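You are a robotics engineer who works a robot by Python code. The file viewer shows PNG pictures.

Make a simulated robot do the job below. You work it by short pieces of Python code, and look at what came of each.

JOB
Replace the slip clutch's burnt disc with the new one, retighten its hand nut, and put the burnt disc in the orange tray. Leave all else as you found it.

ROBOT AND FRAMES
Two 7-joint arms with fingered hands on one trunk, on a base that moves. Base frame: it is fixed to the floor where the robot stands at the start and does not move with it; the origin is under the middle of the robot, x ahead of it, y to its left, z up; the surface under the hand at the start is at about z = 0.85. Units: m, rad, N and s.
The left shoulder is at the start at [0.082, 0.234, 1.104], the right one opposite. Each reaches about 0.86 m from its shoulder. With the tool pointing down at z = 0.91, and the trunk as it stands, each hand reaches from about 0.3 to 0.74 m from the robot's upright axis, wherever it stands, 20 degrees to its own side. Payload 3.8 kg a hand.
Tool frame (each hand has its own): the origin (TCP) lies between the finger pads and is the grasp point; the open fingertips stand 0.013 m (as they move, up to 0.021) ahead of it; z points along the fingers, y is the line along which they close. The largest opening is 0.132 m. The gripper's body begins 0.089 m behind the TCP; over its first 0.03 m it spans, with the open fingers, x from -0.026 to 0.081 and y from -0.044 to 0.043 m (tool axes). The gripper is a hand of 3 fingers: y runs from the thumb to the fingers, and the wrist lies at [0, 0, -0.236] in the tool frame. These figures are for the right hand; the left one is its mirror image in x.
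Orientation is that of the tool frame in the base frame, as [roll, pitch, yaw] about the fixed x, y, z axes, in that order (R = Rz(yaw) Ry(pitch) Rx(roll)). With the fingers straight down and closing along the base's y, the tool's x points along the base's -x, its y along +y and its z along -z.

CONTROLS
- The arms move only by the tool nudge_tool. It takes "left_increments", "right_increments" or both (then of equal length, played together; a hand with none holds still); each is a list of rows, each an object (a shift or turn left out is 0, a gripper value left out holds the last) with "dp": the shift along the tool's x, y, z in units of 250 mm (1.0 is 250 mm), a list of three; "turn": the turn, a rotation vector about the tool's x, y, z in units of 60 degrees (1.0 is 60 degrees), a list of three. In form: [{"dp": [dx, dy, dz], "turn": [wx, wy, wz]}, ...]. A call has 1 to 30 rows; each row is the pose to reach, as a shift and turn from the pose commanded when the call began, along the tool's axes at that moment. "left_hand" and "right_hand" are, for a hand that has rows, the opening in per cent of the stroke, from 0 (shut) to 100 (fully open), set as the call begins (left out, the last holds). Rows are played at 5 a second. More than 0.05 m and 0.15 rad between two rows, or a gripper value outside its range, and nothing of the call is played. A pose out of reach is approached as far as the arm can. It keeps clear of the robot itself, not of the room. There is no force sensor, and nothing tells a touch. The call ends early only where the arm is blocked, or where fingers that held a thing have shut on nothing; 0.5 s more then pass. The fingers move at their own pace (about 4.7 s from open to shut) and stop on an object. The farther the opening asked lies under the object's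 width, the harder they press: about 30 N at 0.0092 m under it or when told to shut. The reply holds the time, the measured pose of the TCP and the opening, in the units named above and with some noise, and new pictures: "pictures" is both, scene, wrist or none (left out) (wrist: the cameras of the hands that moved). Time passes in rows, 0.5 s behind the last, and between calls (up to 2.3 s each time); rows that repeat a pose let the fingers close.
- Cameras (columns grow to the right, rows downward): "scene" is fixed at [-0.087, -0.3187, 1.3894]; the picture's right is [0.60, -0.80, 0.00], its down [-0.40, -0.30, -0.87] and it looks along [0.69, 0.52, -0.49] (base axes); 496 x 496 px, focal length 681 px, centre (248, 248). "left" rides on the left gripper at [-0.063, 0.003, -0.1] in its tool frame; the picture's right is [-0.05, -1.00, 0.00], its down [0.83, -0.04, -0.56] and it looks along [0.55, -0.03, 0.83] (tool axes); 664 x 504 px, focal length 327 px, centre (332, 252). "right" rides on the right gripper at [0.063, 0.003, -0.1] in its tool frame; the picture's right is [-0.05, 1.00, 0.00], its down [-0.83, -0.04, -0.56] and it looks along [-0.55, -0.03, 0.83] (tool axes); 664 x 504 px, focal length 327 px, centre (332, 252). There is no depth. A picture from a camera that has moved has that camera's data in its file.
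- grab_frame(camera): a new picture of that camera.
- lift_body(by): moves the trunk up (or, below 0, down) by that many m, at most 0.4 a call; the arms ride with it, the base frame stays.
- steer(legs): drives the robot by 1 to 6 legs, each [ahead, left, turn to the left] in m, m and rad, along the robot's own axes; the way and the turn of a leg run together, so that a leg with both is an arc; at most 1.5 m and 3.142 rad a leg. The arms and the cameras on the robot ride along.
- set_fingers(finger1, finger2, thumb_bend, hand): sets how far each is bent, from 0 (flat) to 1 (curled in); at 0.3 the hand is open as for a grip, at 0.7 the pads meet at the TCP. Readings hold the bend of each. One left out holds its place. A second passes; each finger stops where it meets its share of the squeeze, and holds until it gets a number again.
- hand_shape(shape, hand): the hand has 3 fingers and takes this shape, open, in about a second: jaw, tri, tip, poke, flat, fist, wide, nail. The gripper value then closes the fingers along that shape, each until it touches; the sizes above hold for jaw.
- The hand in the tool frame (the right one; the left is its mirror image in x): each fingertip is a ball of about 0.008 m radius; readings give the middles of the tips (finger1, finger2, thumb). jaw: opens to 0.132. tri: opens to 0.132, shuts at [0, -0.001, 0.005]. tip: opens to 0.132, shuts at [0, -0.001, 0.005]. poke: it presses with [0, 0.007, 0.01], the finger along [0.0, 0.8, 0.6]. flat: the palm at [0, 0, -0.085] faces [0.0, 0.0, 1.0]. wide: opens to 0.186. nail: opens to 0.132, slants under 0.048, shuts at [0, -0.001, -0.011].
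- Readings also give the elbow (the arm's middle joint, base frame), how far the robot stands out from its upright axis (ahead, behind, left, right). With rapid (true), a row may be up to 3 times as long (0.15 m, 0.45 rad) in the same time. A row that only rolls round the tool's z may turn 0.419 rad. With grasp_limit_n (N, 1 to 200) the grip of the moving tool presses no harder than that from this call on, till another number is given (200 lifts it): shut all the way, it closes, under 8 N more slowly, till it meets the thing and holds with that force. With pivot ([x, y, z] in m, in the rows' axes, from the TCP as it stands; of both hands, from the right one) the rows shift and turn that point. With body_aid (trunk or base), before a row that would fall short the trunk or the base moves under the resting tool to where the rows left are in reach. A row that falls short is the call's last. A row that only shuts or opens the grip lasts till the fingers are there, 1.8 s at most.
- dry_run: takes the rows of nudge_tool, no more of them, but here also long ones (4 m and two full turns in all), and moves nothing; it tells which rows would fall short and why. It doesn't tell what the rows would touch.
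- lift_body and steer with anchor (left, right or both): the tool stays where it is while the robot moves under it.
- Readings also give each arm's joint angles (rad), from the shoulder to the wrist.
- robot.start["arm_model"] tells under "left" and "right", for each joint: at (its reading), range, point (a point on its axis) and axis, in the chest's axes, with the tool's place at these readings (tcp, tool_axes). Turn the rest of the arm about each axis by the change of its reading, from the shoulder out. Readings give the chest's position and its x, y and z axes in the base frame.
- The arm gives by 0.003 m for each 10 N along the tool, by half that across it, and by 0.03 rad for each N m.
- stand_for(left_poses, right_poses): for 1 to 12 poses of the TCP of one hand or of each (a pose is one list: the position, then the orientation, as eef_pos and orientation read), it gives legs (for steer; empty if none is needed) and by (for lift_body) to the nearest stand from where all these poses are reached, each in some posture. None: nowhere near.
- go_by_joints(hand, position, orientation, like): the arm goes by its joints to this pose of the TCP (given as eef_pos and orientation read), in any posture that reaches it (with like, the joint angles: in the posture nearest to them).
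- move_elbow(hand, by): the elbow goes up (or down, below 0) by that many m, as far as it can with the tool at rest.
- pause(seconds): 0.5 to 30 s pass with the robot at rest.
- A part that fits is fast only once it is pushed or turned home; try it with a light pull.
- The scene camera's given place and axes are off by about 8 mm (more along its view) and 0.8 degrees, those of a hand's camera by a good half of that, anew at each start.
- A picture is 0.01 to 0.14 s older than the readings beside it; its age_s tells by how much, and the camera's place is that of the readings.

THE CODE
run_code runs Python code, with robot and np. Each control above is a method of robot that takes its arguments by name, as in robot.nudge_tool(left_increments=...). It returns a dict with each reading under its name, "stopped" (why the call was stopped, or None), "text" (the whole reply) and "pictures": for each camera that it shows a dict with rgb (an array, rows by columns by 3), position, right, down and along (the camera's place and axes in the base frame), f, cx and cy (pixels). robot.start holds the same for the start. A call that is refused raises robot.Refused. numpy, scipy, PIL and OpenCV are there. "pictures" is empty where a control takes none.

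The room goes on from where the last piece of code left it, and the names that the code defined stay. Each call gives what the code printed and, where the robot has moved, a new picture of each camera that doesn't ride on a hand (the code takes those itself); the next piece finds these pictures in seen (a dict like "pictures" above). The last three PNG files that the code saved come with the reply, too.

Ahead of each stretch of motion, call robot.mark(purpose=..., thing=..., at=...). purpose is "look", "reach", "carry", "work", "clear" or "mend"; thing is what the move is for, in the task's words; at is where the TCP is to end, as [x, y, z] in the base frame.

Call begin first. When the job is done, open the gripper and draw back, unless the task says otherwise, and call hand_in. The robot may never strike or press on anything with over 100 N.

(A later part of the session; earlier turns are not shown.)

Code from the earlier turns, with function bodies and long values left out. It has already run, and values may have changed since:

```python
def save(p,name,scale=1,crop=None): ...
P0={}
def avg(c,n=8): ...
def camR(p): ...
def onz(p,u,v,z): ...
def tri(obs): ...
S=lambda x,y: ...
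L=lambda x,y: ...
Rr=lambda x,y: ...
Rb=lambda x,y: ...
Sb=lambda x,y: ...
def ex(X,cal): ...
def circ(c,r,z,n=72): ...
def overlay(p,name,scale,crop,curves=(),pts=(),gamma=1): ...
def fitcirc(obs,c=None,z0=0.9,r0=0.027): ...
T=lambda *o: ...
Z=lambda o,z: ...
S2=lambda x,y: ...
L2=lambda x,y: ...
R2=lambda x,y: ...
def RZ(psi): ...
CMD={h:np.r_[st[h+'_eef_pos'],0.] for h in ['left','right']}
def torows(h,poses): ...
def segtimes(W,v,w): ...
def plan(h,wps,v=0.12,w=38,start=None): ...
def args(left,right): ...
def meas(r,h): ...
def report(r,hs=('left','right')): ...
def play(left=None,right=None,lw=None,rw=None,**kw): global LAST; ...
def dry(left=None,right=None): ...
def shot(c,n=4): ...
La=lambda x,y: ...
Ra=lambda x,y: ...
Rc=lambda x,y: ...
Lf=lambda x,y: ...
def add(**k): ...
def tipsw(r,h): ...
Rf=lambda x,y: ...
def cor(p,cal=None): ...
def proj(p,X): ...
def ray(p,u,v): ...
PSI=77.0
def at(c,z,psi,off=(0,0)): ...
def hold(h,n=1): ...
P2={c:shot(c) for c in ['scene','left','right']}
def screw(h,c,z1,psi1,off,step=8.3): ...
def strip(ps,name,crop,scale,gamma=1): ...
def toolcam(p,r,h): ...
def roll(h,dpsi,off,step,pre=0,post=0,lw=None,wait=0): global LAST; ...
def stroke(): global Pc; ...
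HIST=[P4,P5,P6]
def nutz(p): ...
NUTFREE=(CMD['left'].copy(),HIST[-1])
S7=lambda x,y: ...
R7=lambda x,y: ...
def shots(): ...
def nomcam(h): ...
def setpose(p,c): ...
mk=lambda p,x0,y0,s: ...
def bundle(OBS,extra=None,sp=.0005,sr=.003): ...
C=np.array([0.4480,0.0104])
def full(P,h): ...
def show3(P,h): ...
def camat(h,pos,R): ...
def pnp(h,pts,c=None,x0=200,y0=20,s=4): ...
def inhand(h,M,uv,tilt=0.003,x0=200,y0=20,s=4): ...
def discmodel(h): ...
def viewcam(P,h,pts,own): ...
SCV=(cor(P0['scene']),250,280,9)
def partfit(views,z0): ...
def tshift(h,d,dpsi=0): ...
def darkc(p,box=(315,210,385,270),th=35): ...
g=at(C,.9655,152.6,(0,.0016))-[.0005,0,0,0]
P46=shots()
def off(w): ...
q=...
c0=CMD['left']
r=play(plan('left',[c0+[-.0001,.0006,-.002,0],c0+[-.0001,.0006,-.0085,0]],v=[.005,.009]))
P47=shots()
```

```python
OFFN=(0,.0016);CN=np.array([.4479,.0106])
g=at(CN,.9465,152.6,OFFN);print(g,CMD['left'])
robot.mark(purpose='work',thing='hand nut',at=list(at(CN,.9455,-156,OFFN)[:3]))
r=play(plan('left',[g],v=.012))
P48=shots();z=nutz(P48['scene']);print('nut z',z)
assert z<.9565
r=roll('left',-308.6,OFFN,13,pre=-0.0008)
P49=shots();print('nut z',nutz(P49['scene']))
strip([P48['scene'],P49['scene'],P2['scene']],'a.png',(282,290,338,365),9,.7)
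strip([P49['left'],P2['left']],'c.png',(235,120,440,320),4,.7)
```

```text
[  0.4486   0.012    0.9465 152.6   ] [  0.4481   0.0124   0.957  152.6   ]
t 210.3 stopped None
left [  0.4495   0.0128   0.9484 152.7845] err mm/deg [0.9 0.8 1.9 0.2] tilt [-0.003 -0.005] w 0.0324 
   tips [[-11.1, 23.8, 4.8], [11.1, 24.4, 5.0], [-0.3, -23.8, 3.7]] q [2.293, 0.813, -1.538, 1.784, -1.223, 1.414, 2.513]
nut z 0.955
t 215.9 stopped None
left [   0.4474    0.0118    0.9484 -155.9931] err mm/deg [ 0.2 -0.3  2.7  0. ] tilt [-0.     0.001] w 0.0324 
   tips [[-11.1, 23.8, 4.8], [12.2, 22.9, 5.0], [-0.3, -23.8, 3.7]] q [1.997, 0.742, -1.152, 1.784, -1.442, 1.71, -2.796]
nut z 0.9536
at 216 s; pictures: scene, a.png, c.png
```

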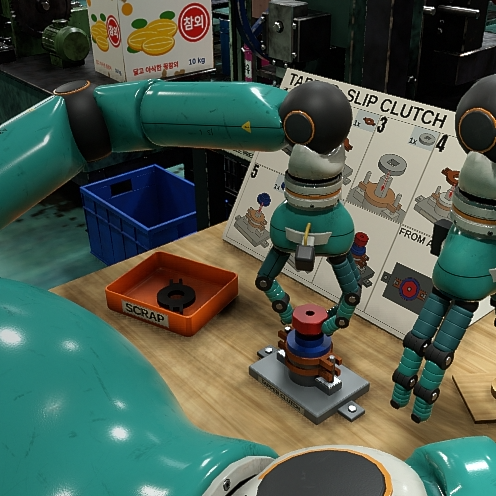

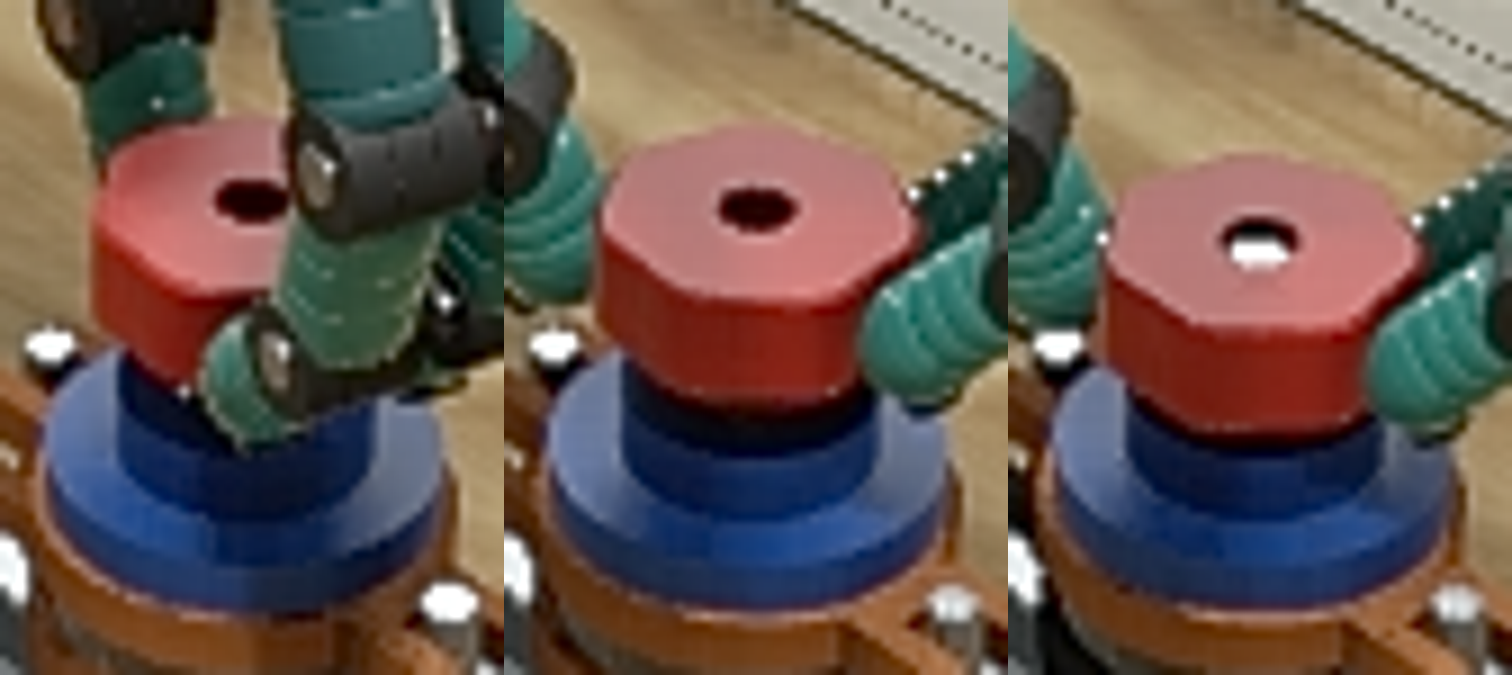

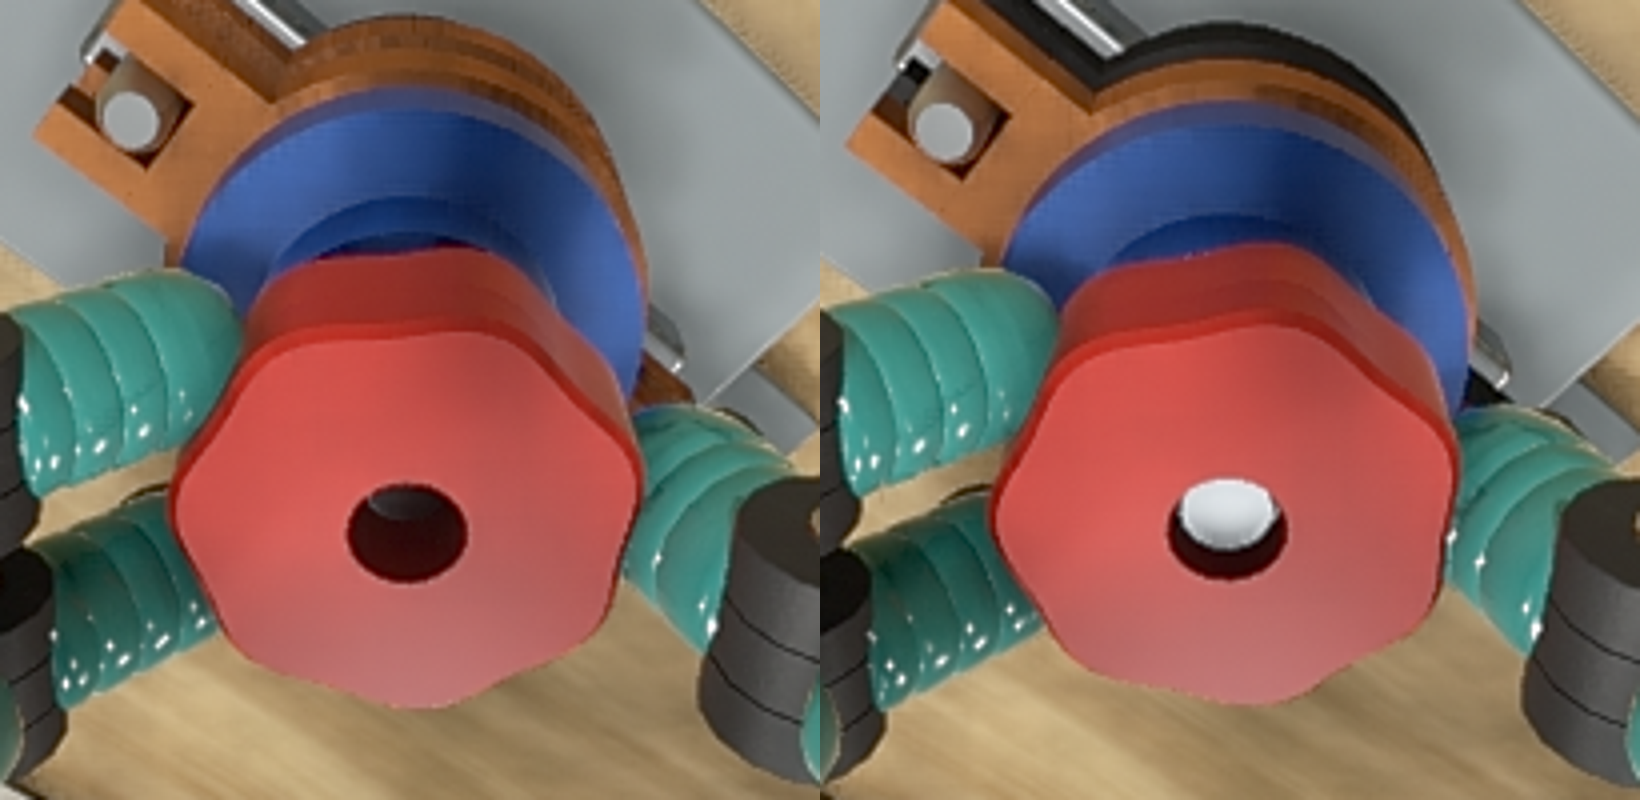

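```python
print(CMD)
Q0=shots()
print(nutz(Q0['scene']))
strip([P2['scene'],Q0['scene']],'q0s.png',(282,290,338,365),9,1.0)
strip([P2['left'],Q0['left']],'q0l.png',(235,120,440,320),4,1.0)
```

```text
{'left': array([   0.4472,    0.0121,    0.9457, -156.    ]), 'right': array([ 0.41, -0.18,  0.99, 77.  ])}
0.9536
at 216 s; pictures: q0s.png, q0l.png
```

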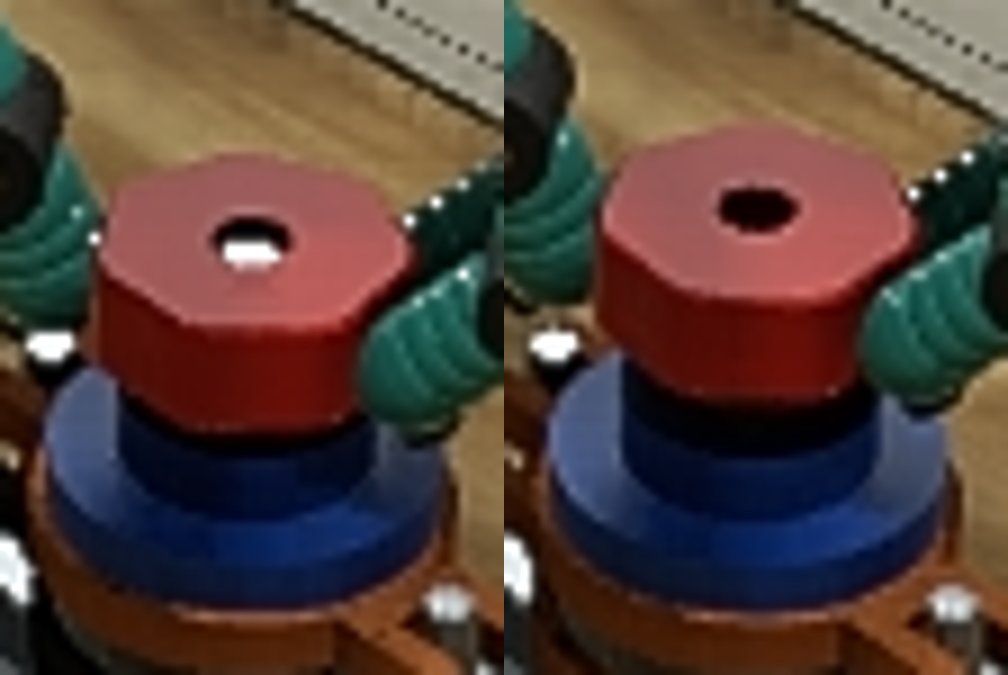

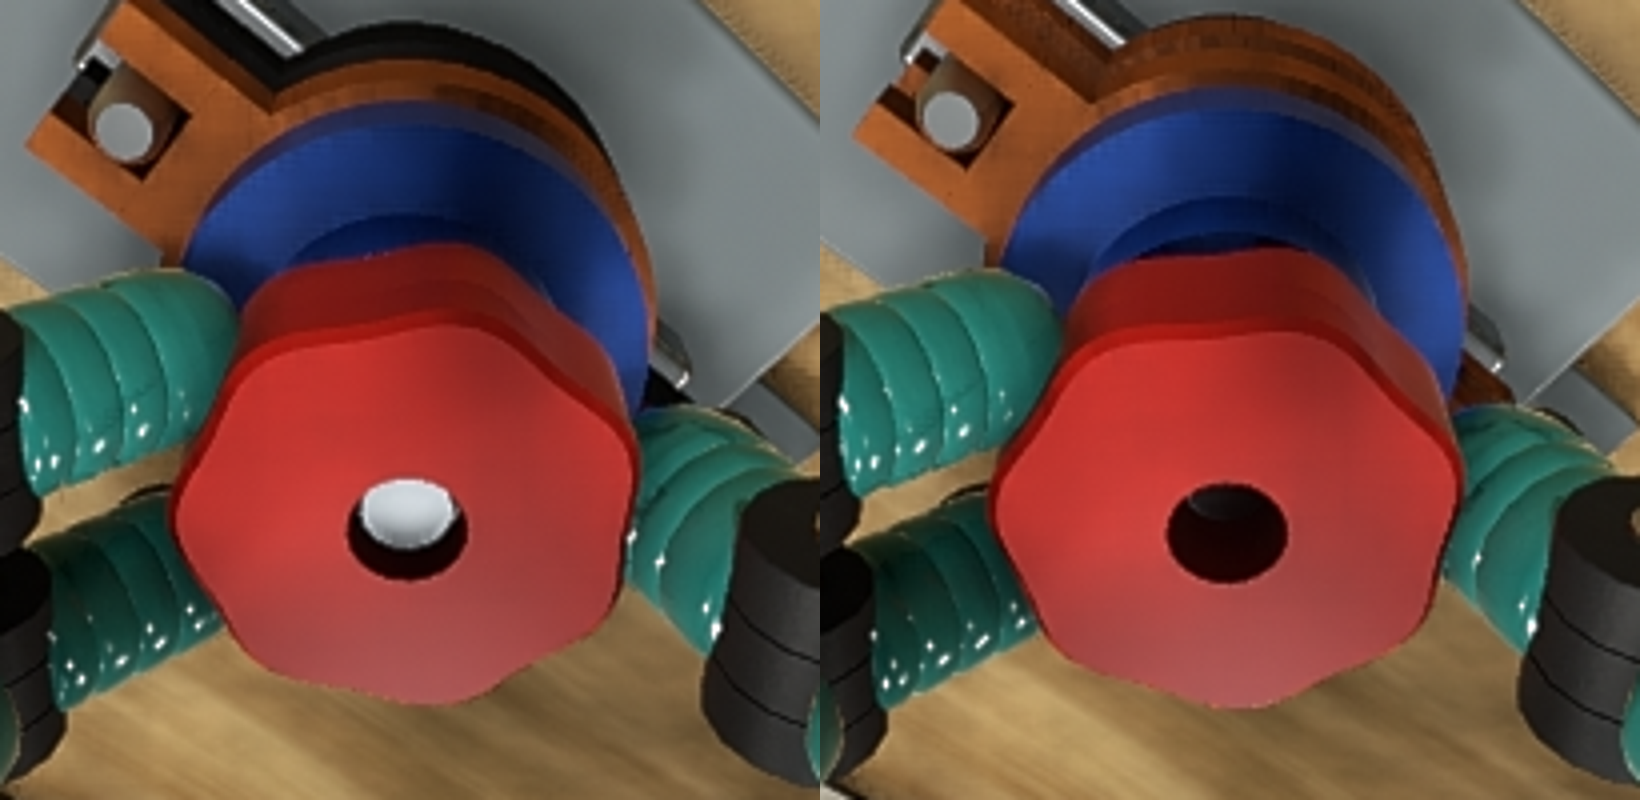

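```python
robot.mark(purpose='work',thing='hand nut',at=[0.4472,0.0121,0.9457])
roll('left',+308.6,OFFN,23,lw=0.053,wait=2,pre=0.0012)
play(hold('left'),lw=0)
Qa=shots()
roll('left',-308.6,OFFN,16,pre=-0.0012)
Q1=shots()
print(nutz(Qa['scene']),nutz(Q1['scene']),CMD)
strip([P2['scene'],Q0['scene'],Q1['scene']],'q1s.png',(282,290,338,365),9,1.0)
strip([Qa['left'],Q1['left']],'q1l.png',(235,120,440,320),4,1.0)
```

```text
t 220.8 stopped None
left [  0.4504   0.0136   0.9478 152.9562] err mm/deg [1.8 1.6 0.9 0.4] tilt [ 0.001 -0.002] w 0.0525 
   tips [[-12.2, 34.3, 5.0], [12.6, 34.0, 4.5], [-0.3, -35.1, 3.7]] q [2.281, 0.81, -1.532, 1.787, -1.237, 1.419, 2.522]
t 222.3 stopped None
left [  0.4501   0.0132   0.9475 152.6123] err mm/deg [1.5 1.2 0.6 0. ] tilt [ 0.001 -0.003] w 0.0329 
   tips [[-11.8, 25.1, 4.7], [12.5, 24.2, 4.8], [0.3, -23.9, 5.1]] q [2.279, 0.81, -1.531, 1.787, -1.237, 1.417, 2.519]
t 227.1 stopped None
left [   0.4483    0.0124    0.9457 -156.2223] err mm/deg [ 1.1  0.3  0.  -0.2] tilt [-0.001  0.002] w 0.0323 
   tips [[-11.9, 24.4, 5.2], [12.5, 24.2, 4.8], [0.3, -23.9, 5.1]] q [2.007, 0.747, -1.166, 1.785, -1.433, 1.7, -2.801]
0.9537 0.9523 {'left': array([   0.4472,    0.0121,    0.9457, -156.    ]), 'right': array([ 0.41, -0.18,  0.99, 77.  ])}
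at 227 s; pictures: scene, q1s.png, q1l.png
```

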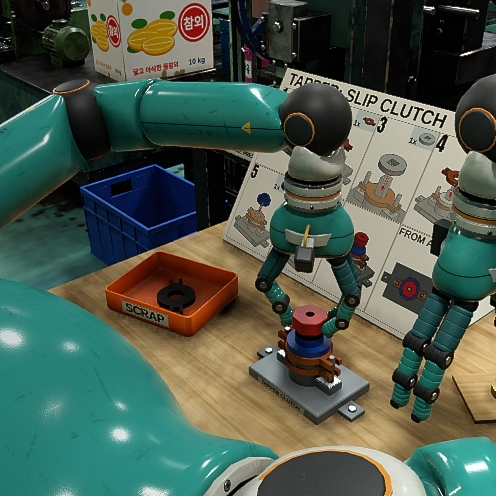

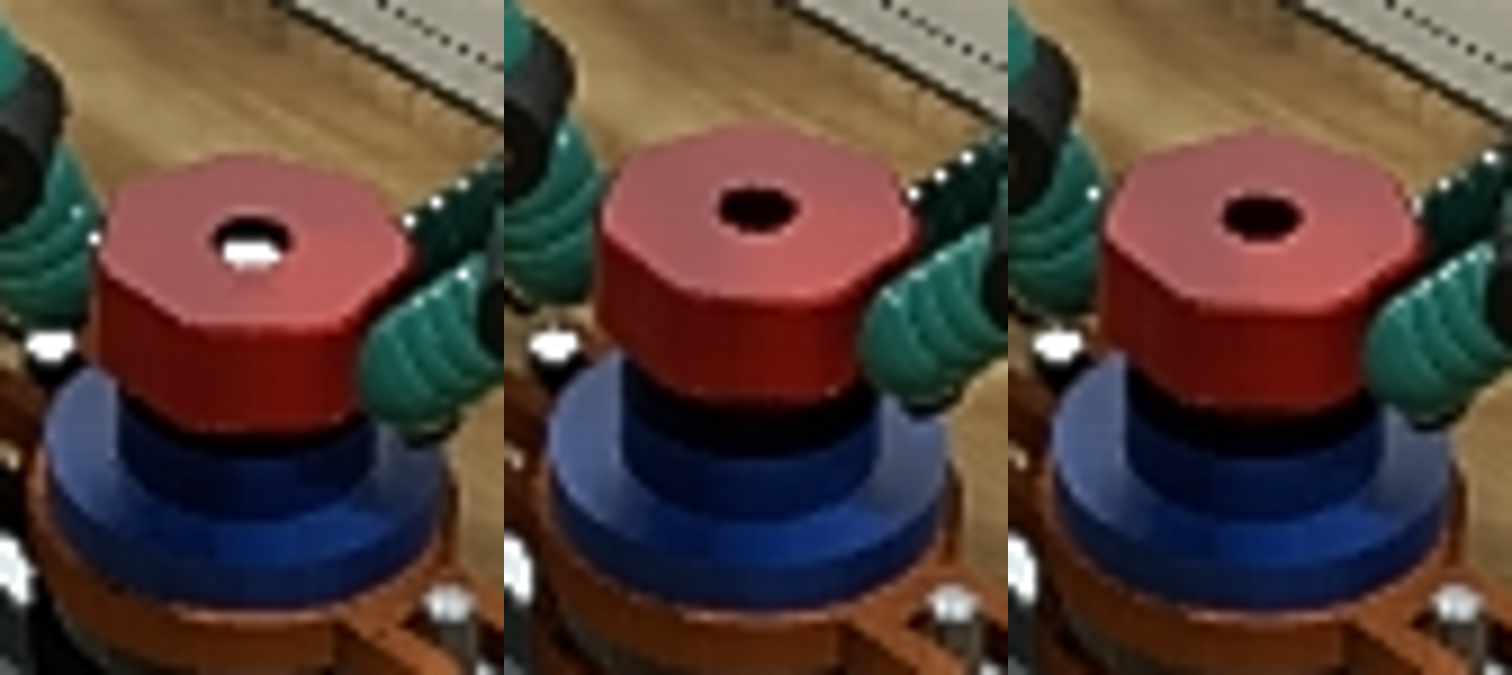

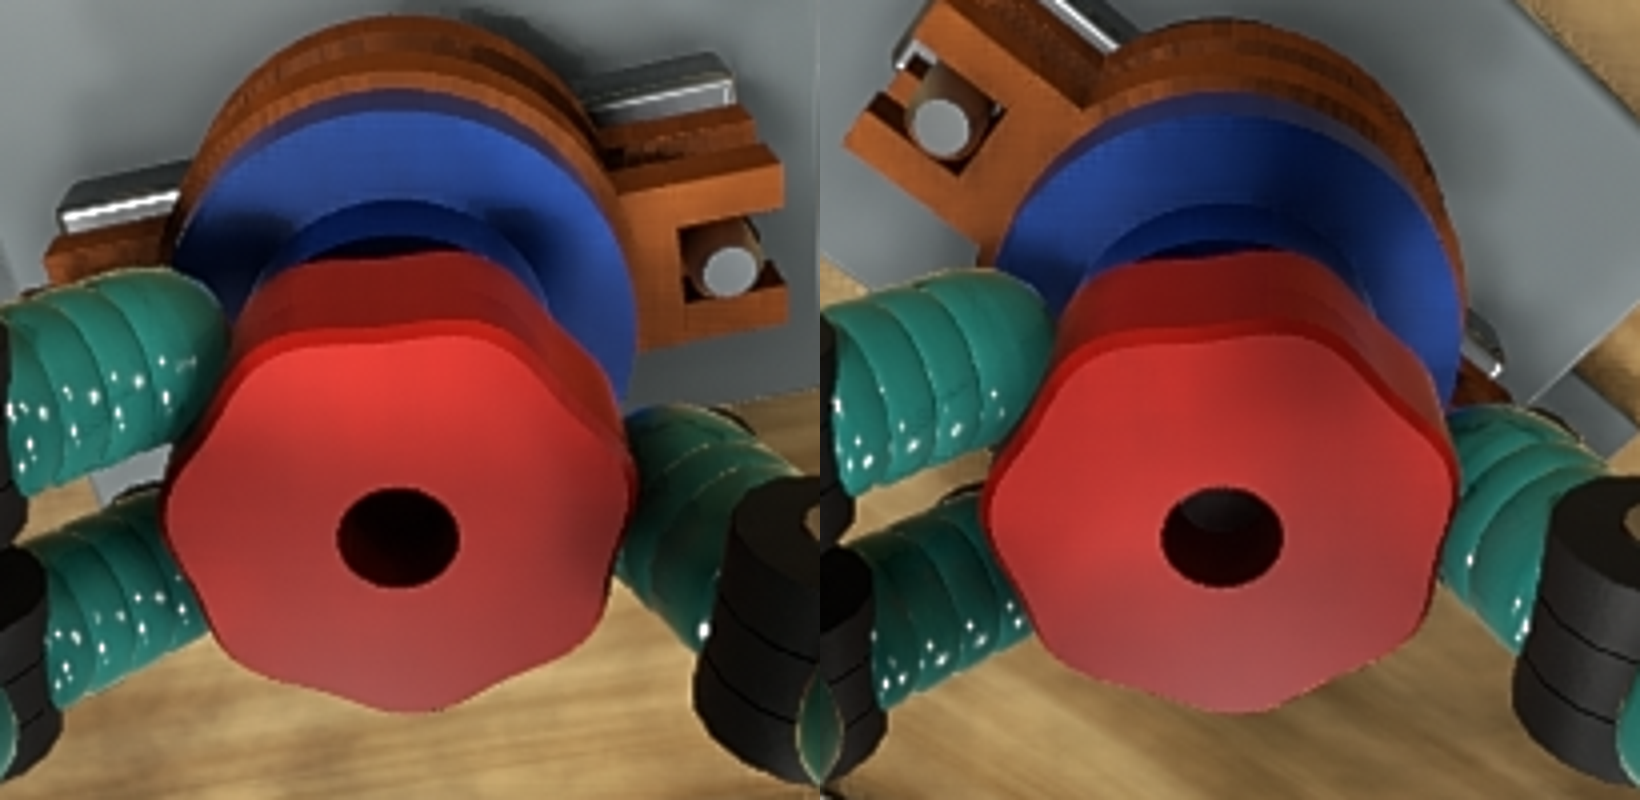

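```python
robot.mark(purpose='work',thing='hand nut',at=[0.4472,0.0121,0.9445])
roll('left',+308.6,OFFN,23,lw=0.053,wait=3)
play(hold('left'),lw=0)
Qb=shots()
roll('left',-308.6,OFFN,16,pre=-0.0012)
Q2=shots()
print(nutz(Qb['scene']),nutz(Q2['scene']),CMD)
strip([P2['scene'],Q1['scene'],Q2['scene']],'q1s.png',(282,290,338,365),9,1.0)
strip([Qb['left'],Q2['left']],'q1l.png',(235,120,440,320),4,1.0)
```

```text
t 232.0 stopped None
left [  0.4491   0.0122   0.9473 152.7271] err mm/deg [0.5 0.2 1.6 0.1] tilt [0.    0.003] w 0.0529 
   tips [[-12.0, 34.2, 5.8], [12.7, 33.9, 4.6], [-0.2, -35.8, 4.8]] q [2.272, 0.805, -1.525, 1.784, -1.243, 1.426, 2.52]
t 233.7 stopped None
left [  0.4499   0.0116   0.9456 152.3834] err mm/deg [ 1.3 -0.4 -0.1 -0.2] tilt [0.    0.001] w 0.0343 
   tips [[-11.7, 24.7, 4.3], [12.7, 23.3, 4.6], [-0.2, -24.8, 3.2]] q [2.271, 0.803, -1.525, 1.782, -1.243, 1.426, 2.515]
t 238.5 stopped None
left [   0.4488    0.0122    0.9457 -156.0504] err mm/deg [ 1.6  0.1  1.2 -0.1] tilt [ 0.001 -0.   ] w 0.0343 
   tips [[-11.7, 24.7, 4.3], [12.7, 23.3, 4.6], [-0.2, -24.8, 3.2]] q [1.997, 0.747, -1.159, 1.787, -1.442, 1.7, -2.798]
0.9523 0.9511 {'left': array([   0.4472,    0.0121,    0.9445, -156.    ]), 'right': array([ 0.41, -0.18,  0.99, 77.  ])}
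at 238 s; pictures: scene, q1s.png, q1l.png
```

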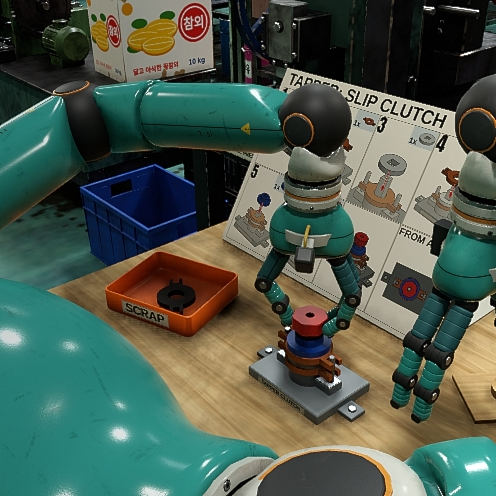

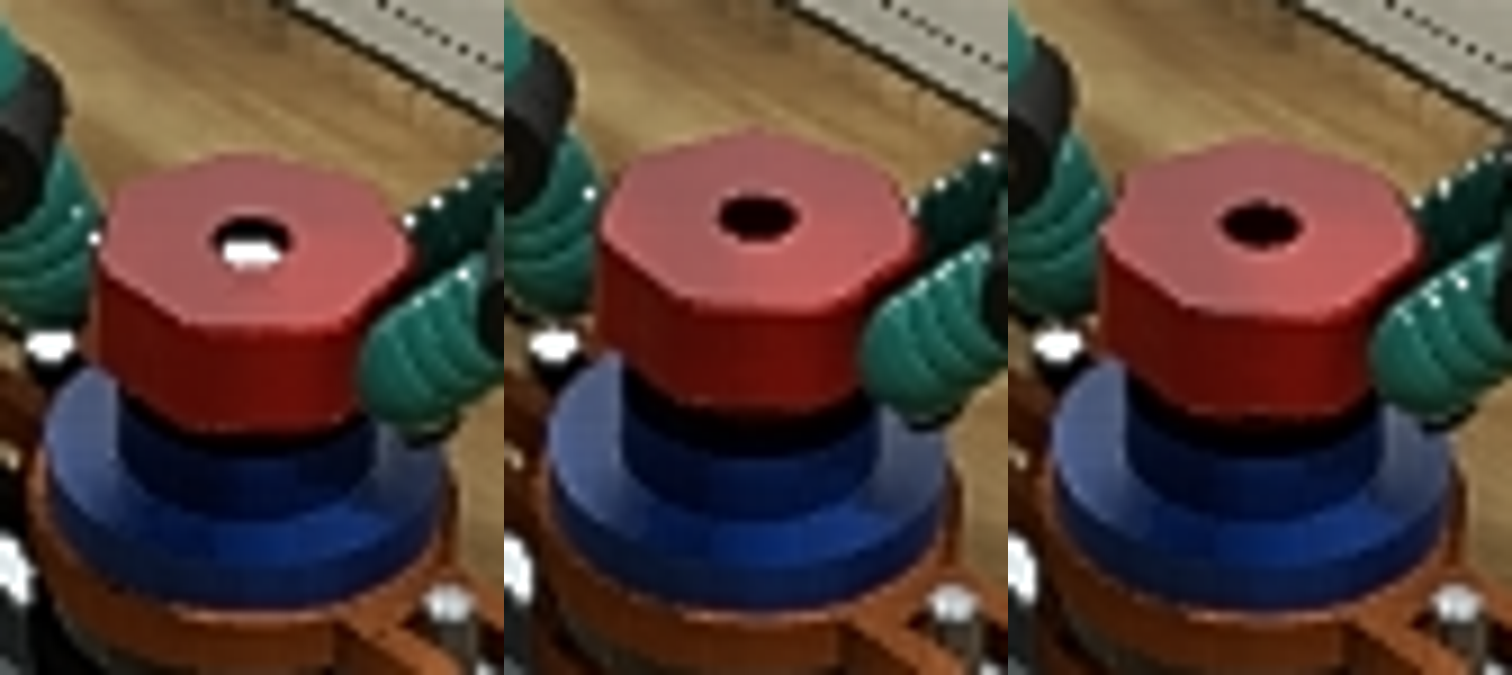

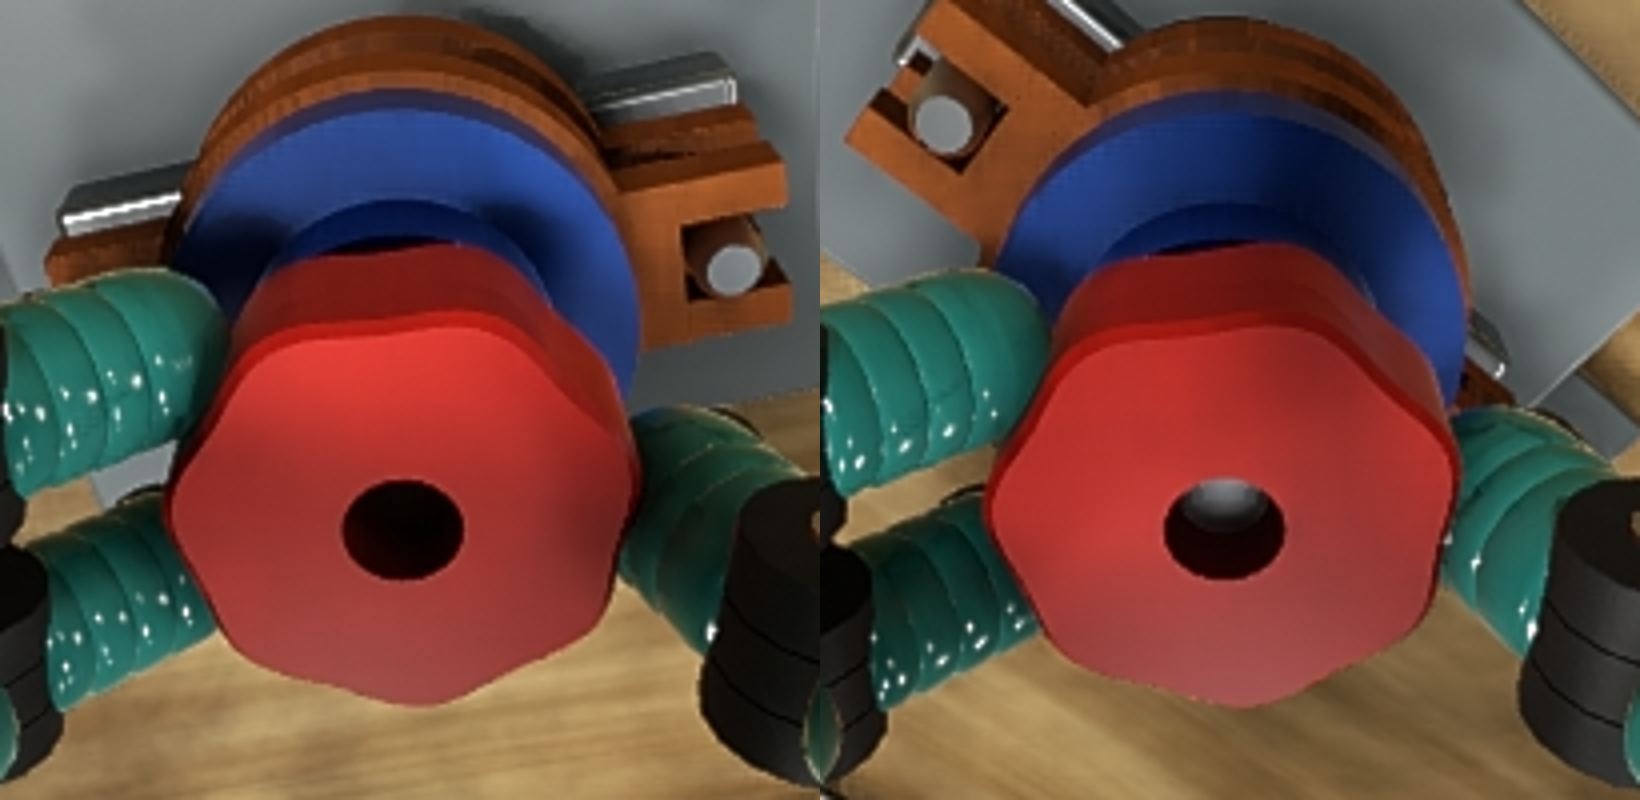

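```python
robot.mark(purpose='work',thing='hand nut',at=[0.4472,0.0121,0.9435])
roll('left',+308.6,OFFN,23,lw=0.053,wait=2,pre=-0.0007)
play(hold('left'),lw=0)
Qc=shots()
roll('left',-308.6,OFFN,16,pre=-0.0012)
Q3=shots()
print(nutz(Qc['scene']),nutz(Q3['scene']),CMD)
strip([P2['scene'],Q2['scene'],Q3['scene']],'q1s.png',(282,290,338,365),9,1.0)
strip([Qc['left'],Q3['left']],'q1l.png',(235,120,440,320),4,1.0)
```

```text
t 243.3 stopped None
left [  0.4497   0.0115   0.9426 152.6134] err mm/deg [ 1.1 -0.5 -1.2  0. ] tilt [0.005 0.001] w 0.0523 
   tips [[-11.7, 33.9, 5.7], [12.1, 34.4, 5.1], [-0.2, -34.9, 3.9]] q [2.267, 0.805, -1.524, 1.789, -1.253, 1.422, 2.525]
t 244.7 stopped None
left [  0.4497   0.0114   0.9424 152.4408] err mm/deg [ 1.1 -0.6 -1.4 -0.2] tilt [ 0.003 -0.001] w 0.0334 
   tips [[-12.6, 24.7, 4.8], [12.5, 24.3, 4.5], [-1.0, -24.1, 4.3]] q [2.265, 0.805, -1.524, 1.789, -1.255, 1.422, 2.522]
t 250.2 stopped None
left [   0.4477    0.0133    0.9431 -155.8212] err mm/deg [0.5 1.2 0.5 0.2] tilt [-0.001  0.001] w 0.0328 
   tips [[-12.6, 24.7, 4.8], [12.5, 24.3, 4.5], [-1.0, -24.1, 4.3]] q [1.991, 0.744, -1.157, 1.789, -1.447, 1.703, -2.796]
0.9511 0.951 {'left': array([   0.4472,    0.0121,    0.9426, -156.    ]), 'right': array([ 0.41, -0.18,  0.99, 77.  ])}
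at 250 s; pictures: scene, q1s.png, q1l.png
```

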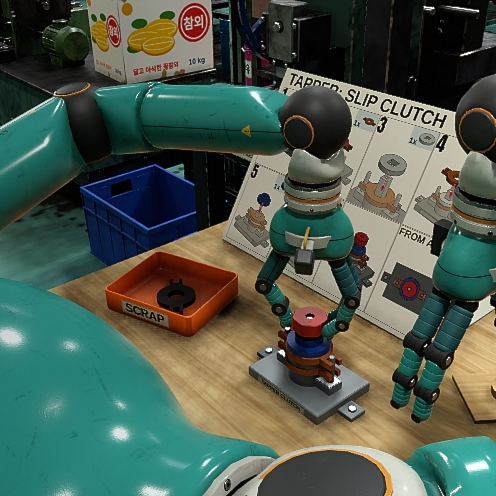

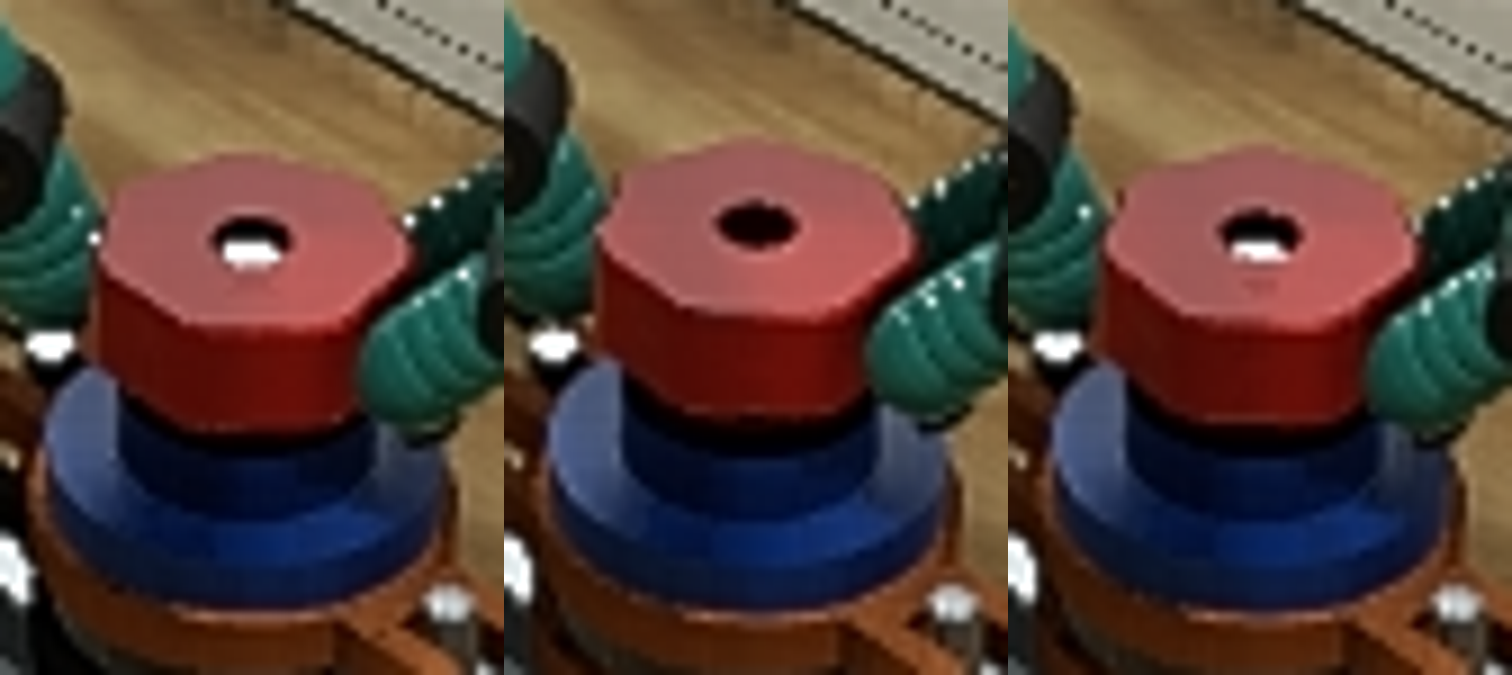

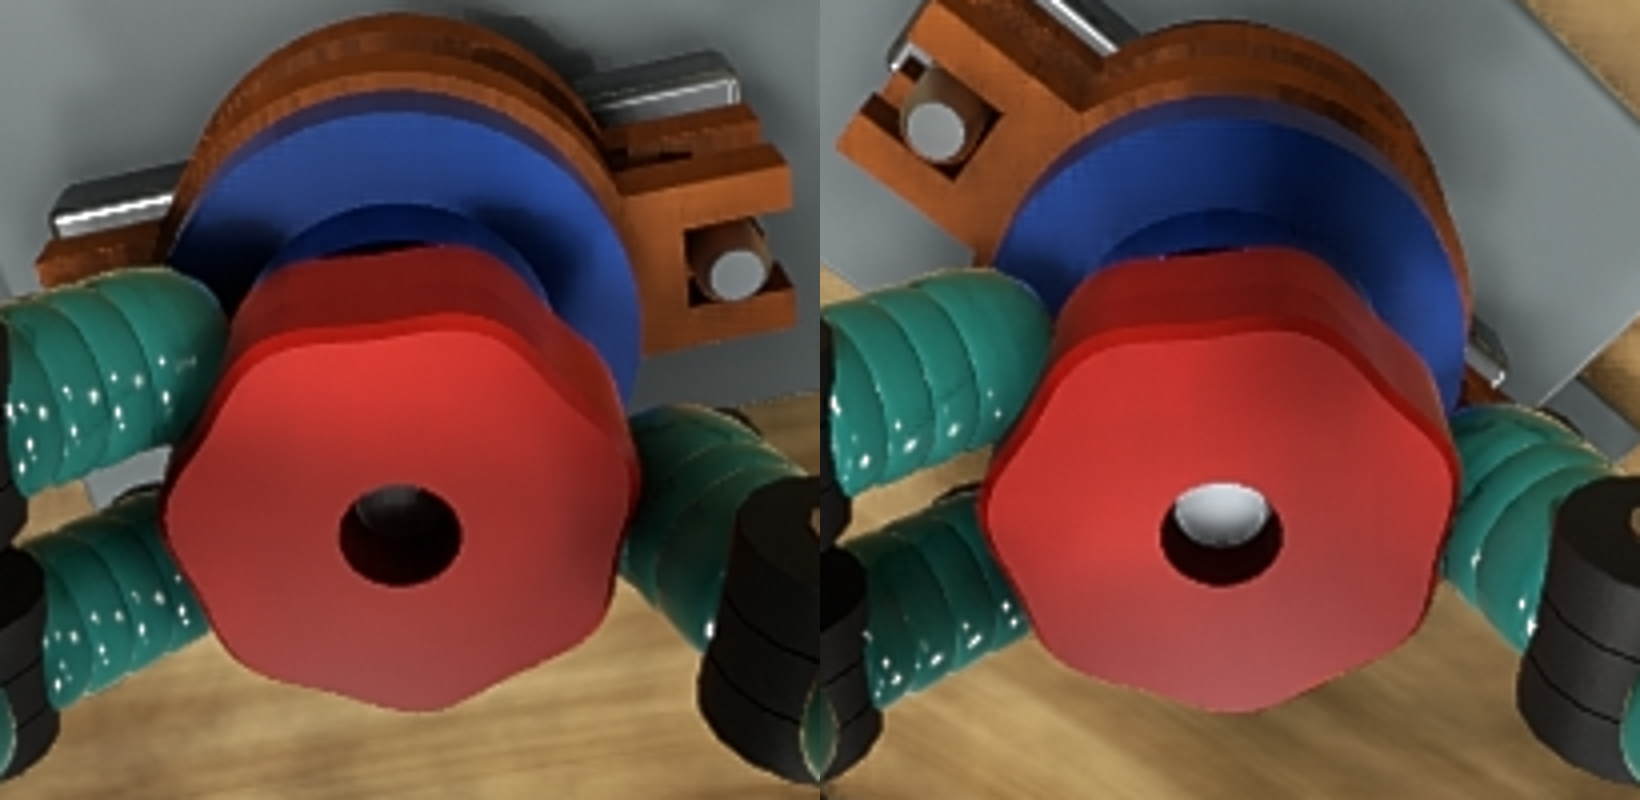

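```python
robot.mark(purpose='work',thing='hand nut',at=[0.448,0.0106,0.942])
roll('left',+308.6,OFFN,23,lw=0.053,wait=3)
play(hold('left'),lw=0)
Qd=shots()
roll('left',-205,OFFN,11,pre=-0.0008)
Q4=shots()
print(nutz(Qd['scene']),nutz(Q4['scene']),CMD)
strip([P2['scene'],Q3['scene'],Q4['scene']],'q1s.png',(282,290,338,365),9,1.0)
strip([Qd['left'],Q4['left']],'q1l.png',(235,120,440,320),4,1.0)
```

```text
t 255.8 stopped None
left [  0.4499   0.0112   0.9433 152.5553] err mm/deg [ 1.3 -0.8  0.7 -0. ] tilt [-0.001 -0.002] w 0.0525 
   tips [[-12.6, 34.0, 4.8], [11.8, 35.1, 6.0], [0.7, -34.9, 3.3]] q [2.253, 0.805, -1.506, 1.787, -1.258, 1.435, 2.524]
t 257.8 stopped None
left [  0.4504   0.0117   0.9432 152.5553] err mm/deg [ 1.8 -0.3  0.6 -0. ] tilt [-0.002 -0.004] w 0.033 
   tips [[-11.7, 25.1, 4.0], [11.6, 24.7, 5.2], [0.4, -22.9, 3.3]] q [2.251, 0.806, -1.506, 1.789, -1.258, 1.433, 2.524]
t 262.4 stopped None
left [  0.4468   0.0092   0.9416 -52.8038] err mm/deg [ 0.2 -0.4 -0.2 -0.4] tilt [0.002 0.004] w 0.0329 
   tips [[-12.3, 24.1, 5.7], [11.6, 24.7, 5.2], [0.1, -24.0, 3.2]] q [2.056, 0.761, -1.253, 1.789, -1.401, 1.627, -1.0]
0.9514 0.9465 {'left': array([  0.4466,   0.0096,   0.9418, -52.4   ]), 'right': array([ 0.41, -0.18,  0.99, 77.  ])}
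at 262 s; pictures: scene, q1s.png, q1l.png
```

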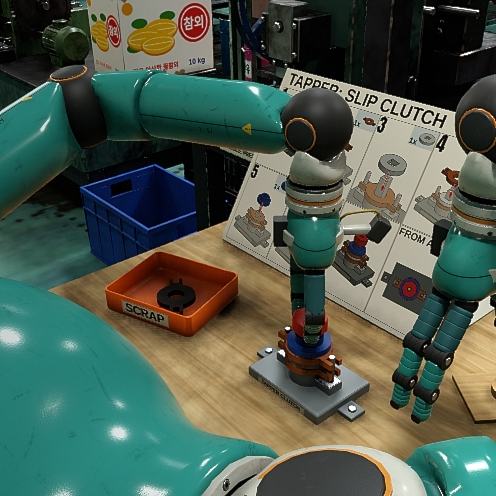

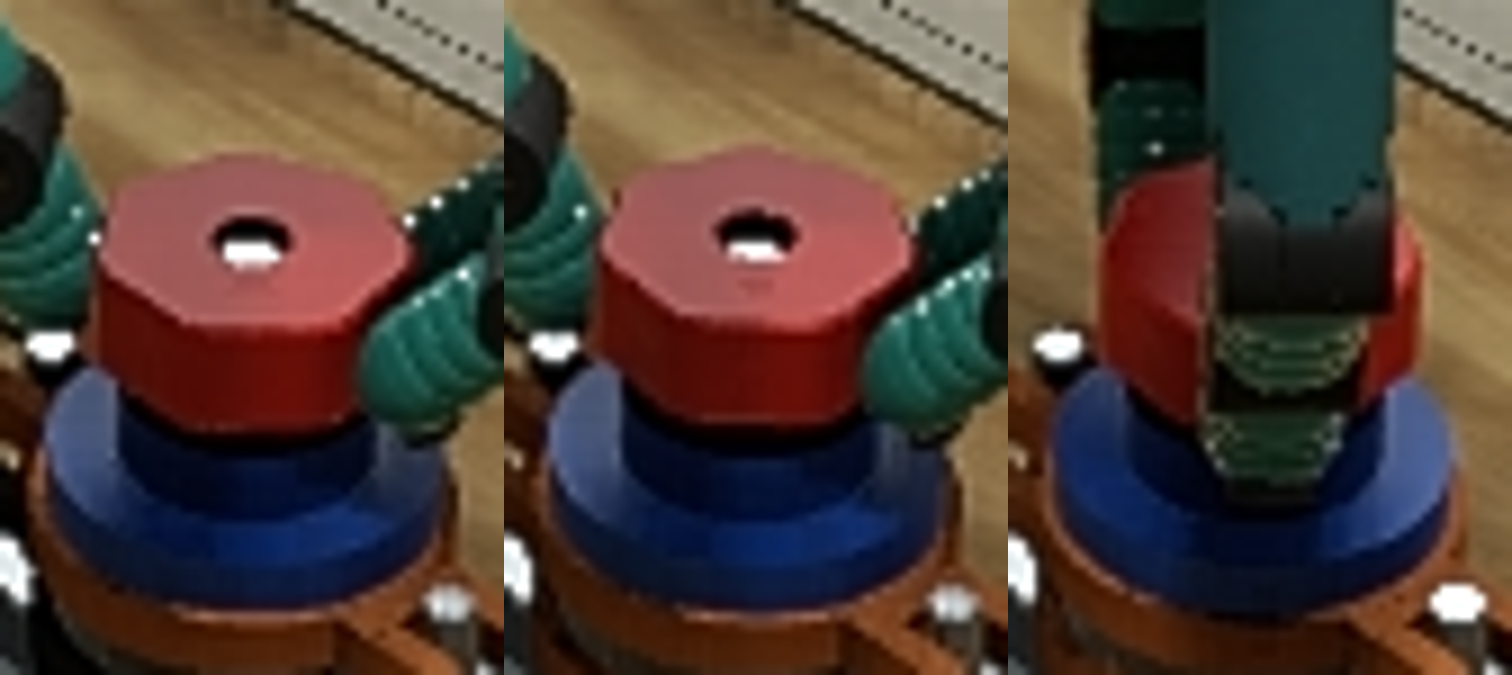

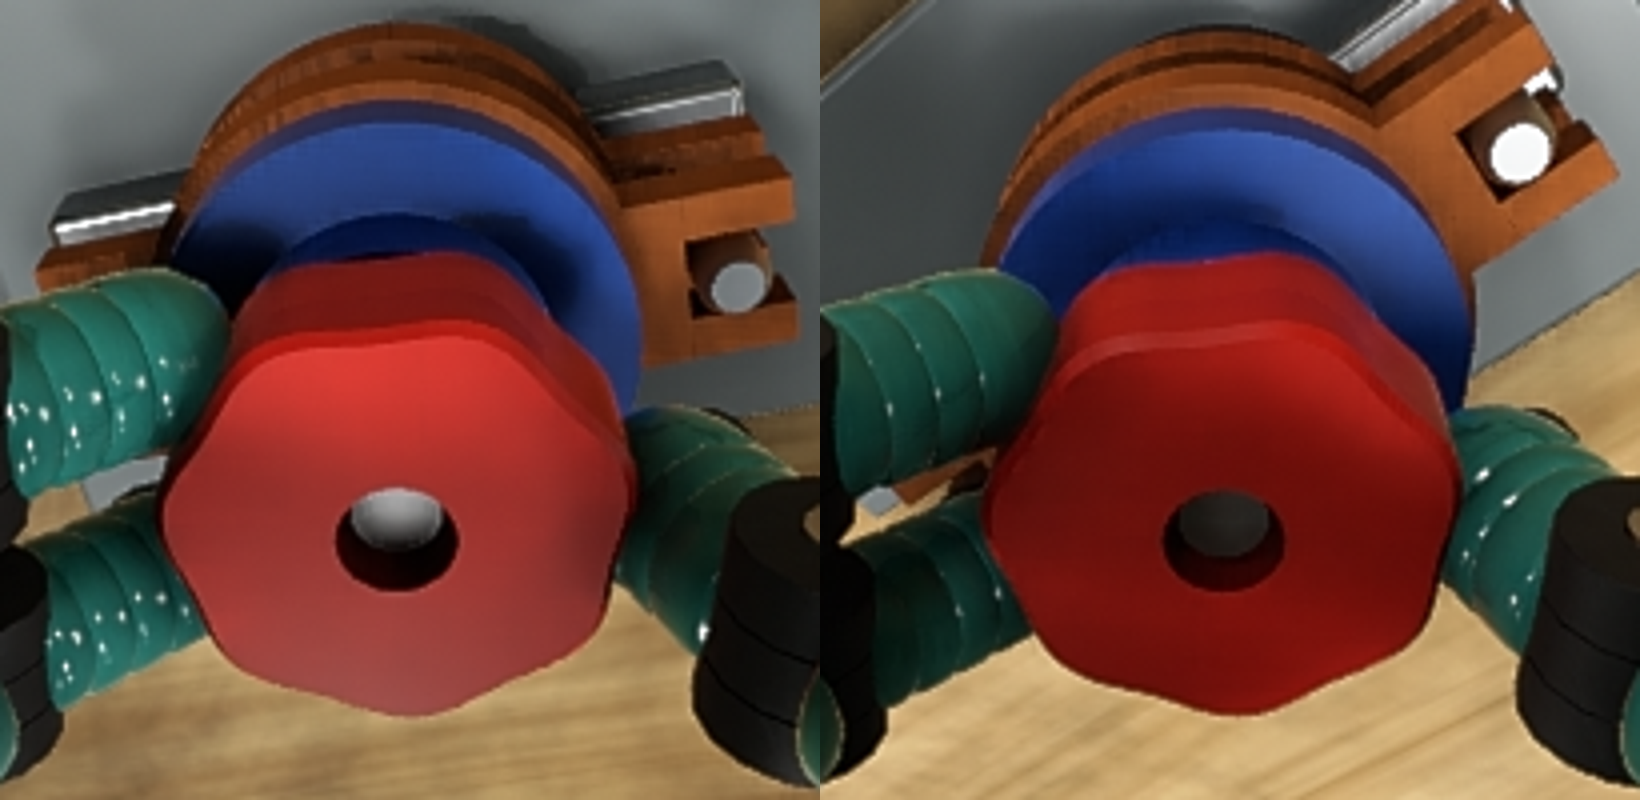

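```python
robot.mark(purpose='work',thing='hand nut',at=[0.448,0.0106,0.942])
roll('left',-52,OFFN,7)
Q5=shots()
print(nutz(Q5['scene']),CMD)
strip([P2['scene'],Q3['scene'],Q5['scene']],'q1s.png',(282,290,338,365),9,1.0)
strip([Q4['left'],Q5['left']],'q1l.png',(235,120,440,320),4,1.0)
```

```text
t 264.4 stopped None
left [   0.4468    0.0113    0.9406 -104.1405] err mm/deg [ 0.4  0.3 -1.2  0.3] tilt [0.001 0.002] w 0.0329 
   tips [[-12.3, 24.1, 5.7], [11.6, 24.7, 5.2], [0.1, -24.0, 3.2]] q [2.011, 0.75, -1.194, 1.791, -1.433, 1.674, -1.892]
0.9488 {'left': array([   0.4464,    0.011 ,    0.9418, -104.4   ]), 'right': array([ 0.41, -0.18,  0.99, 77.  ])}
at 264 s; pictures: scene, q1s.png, q1l.png
```

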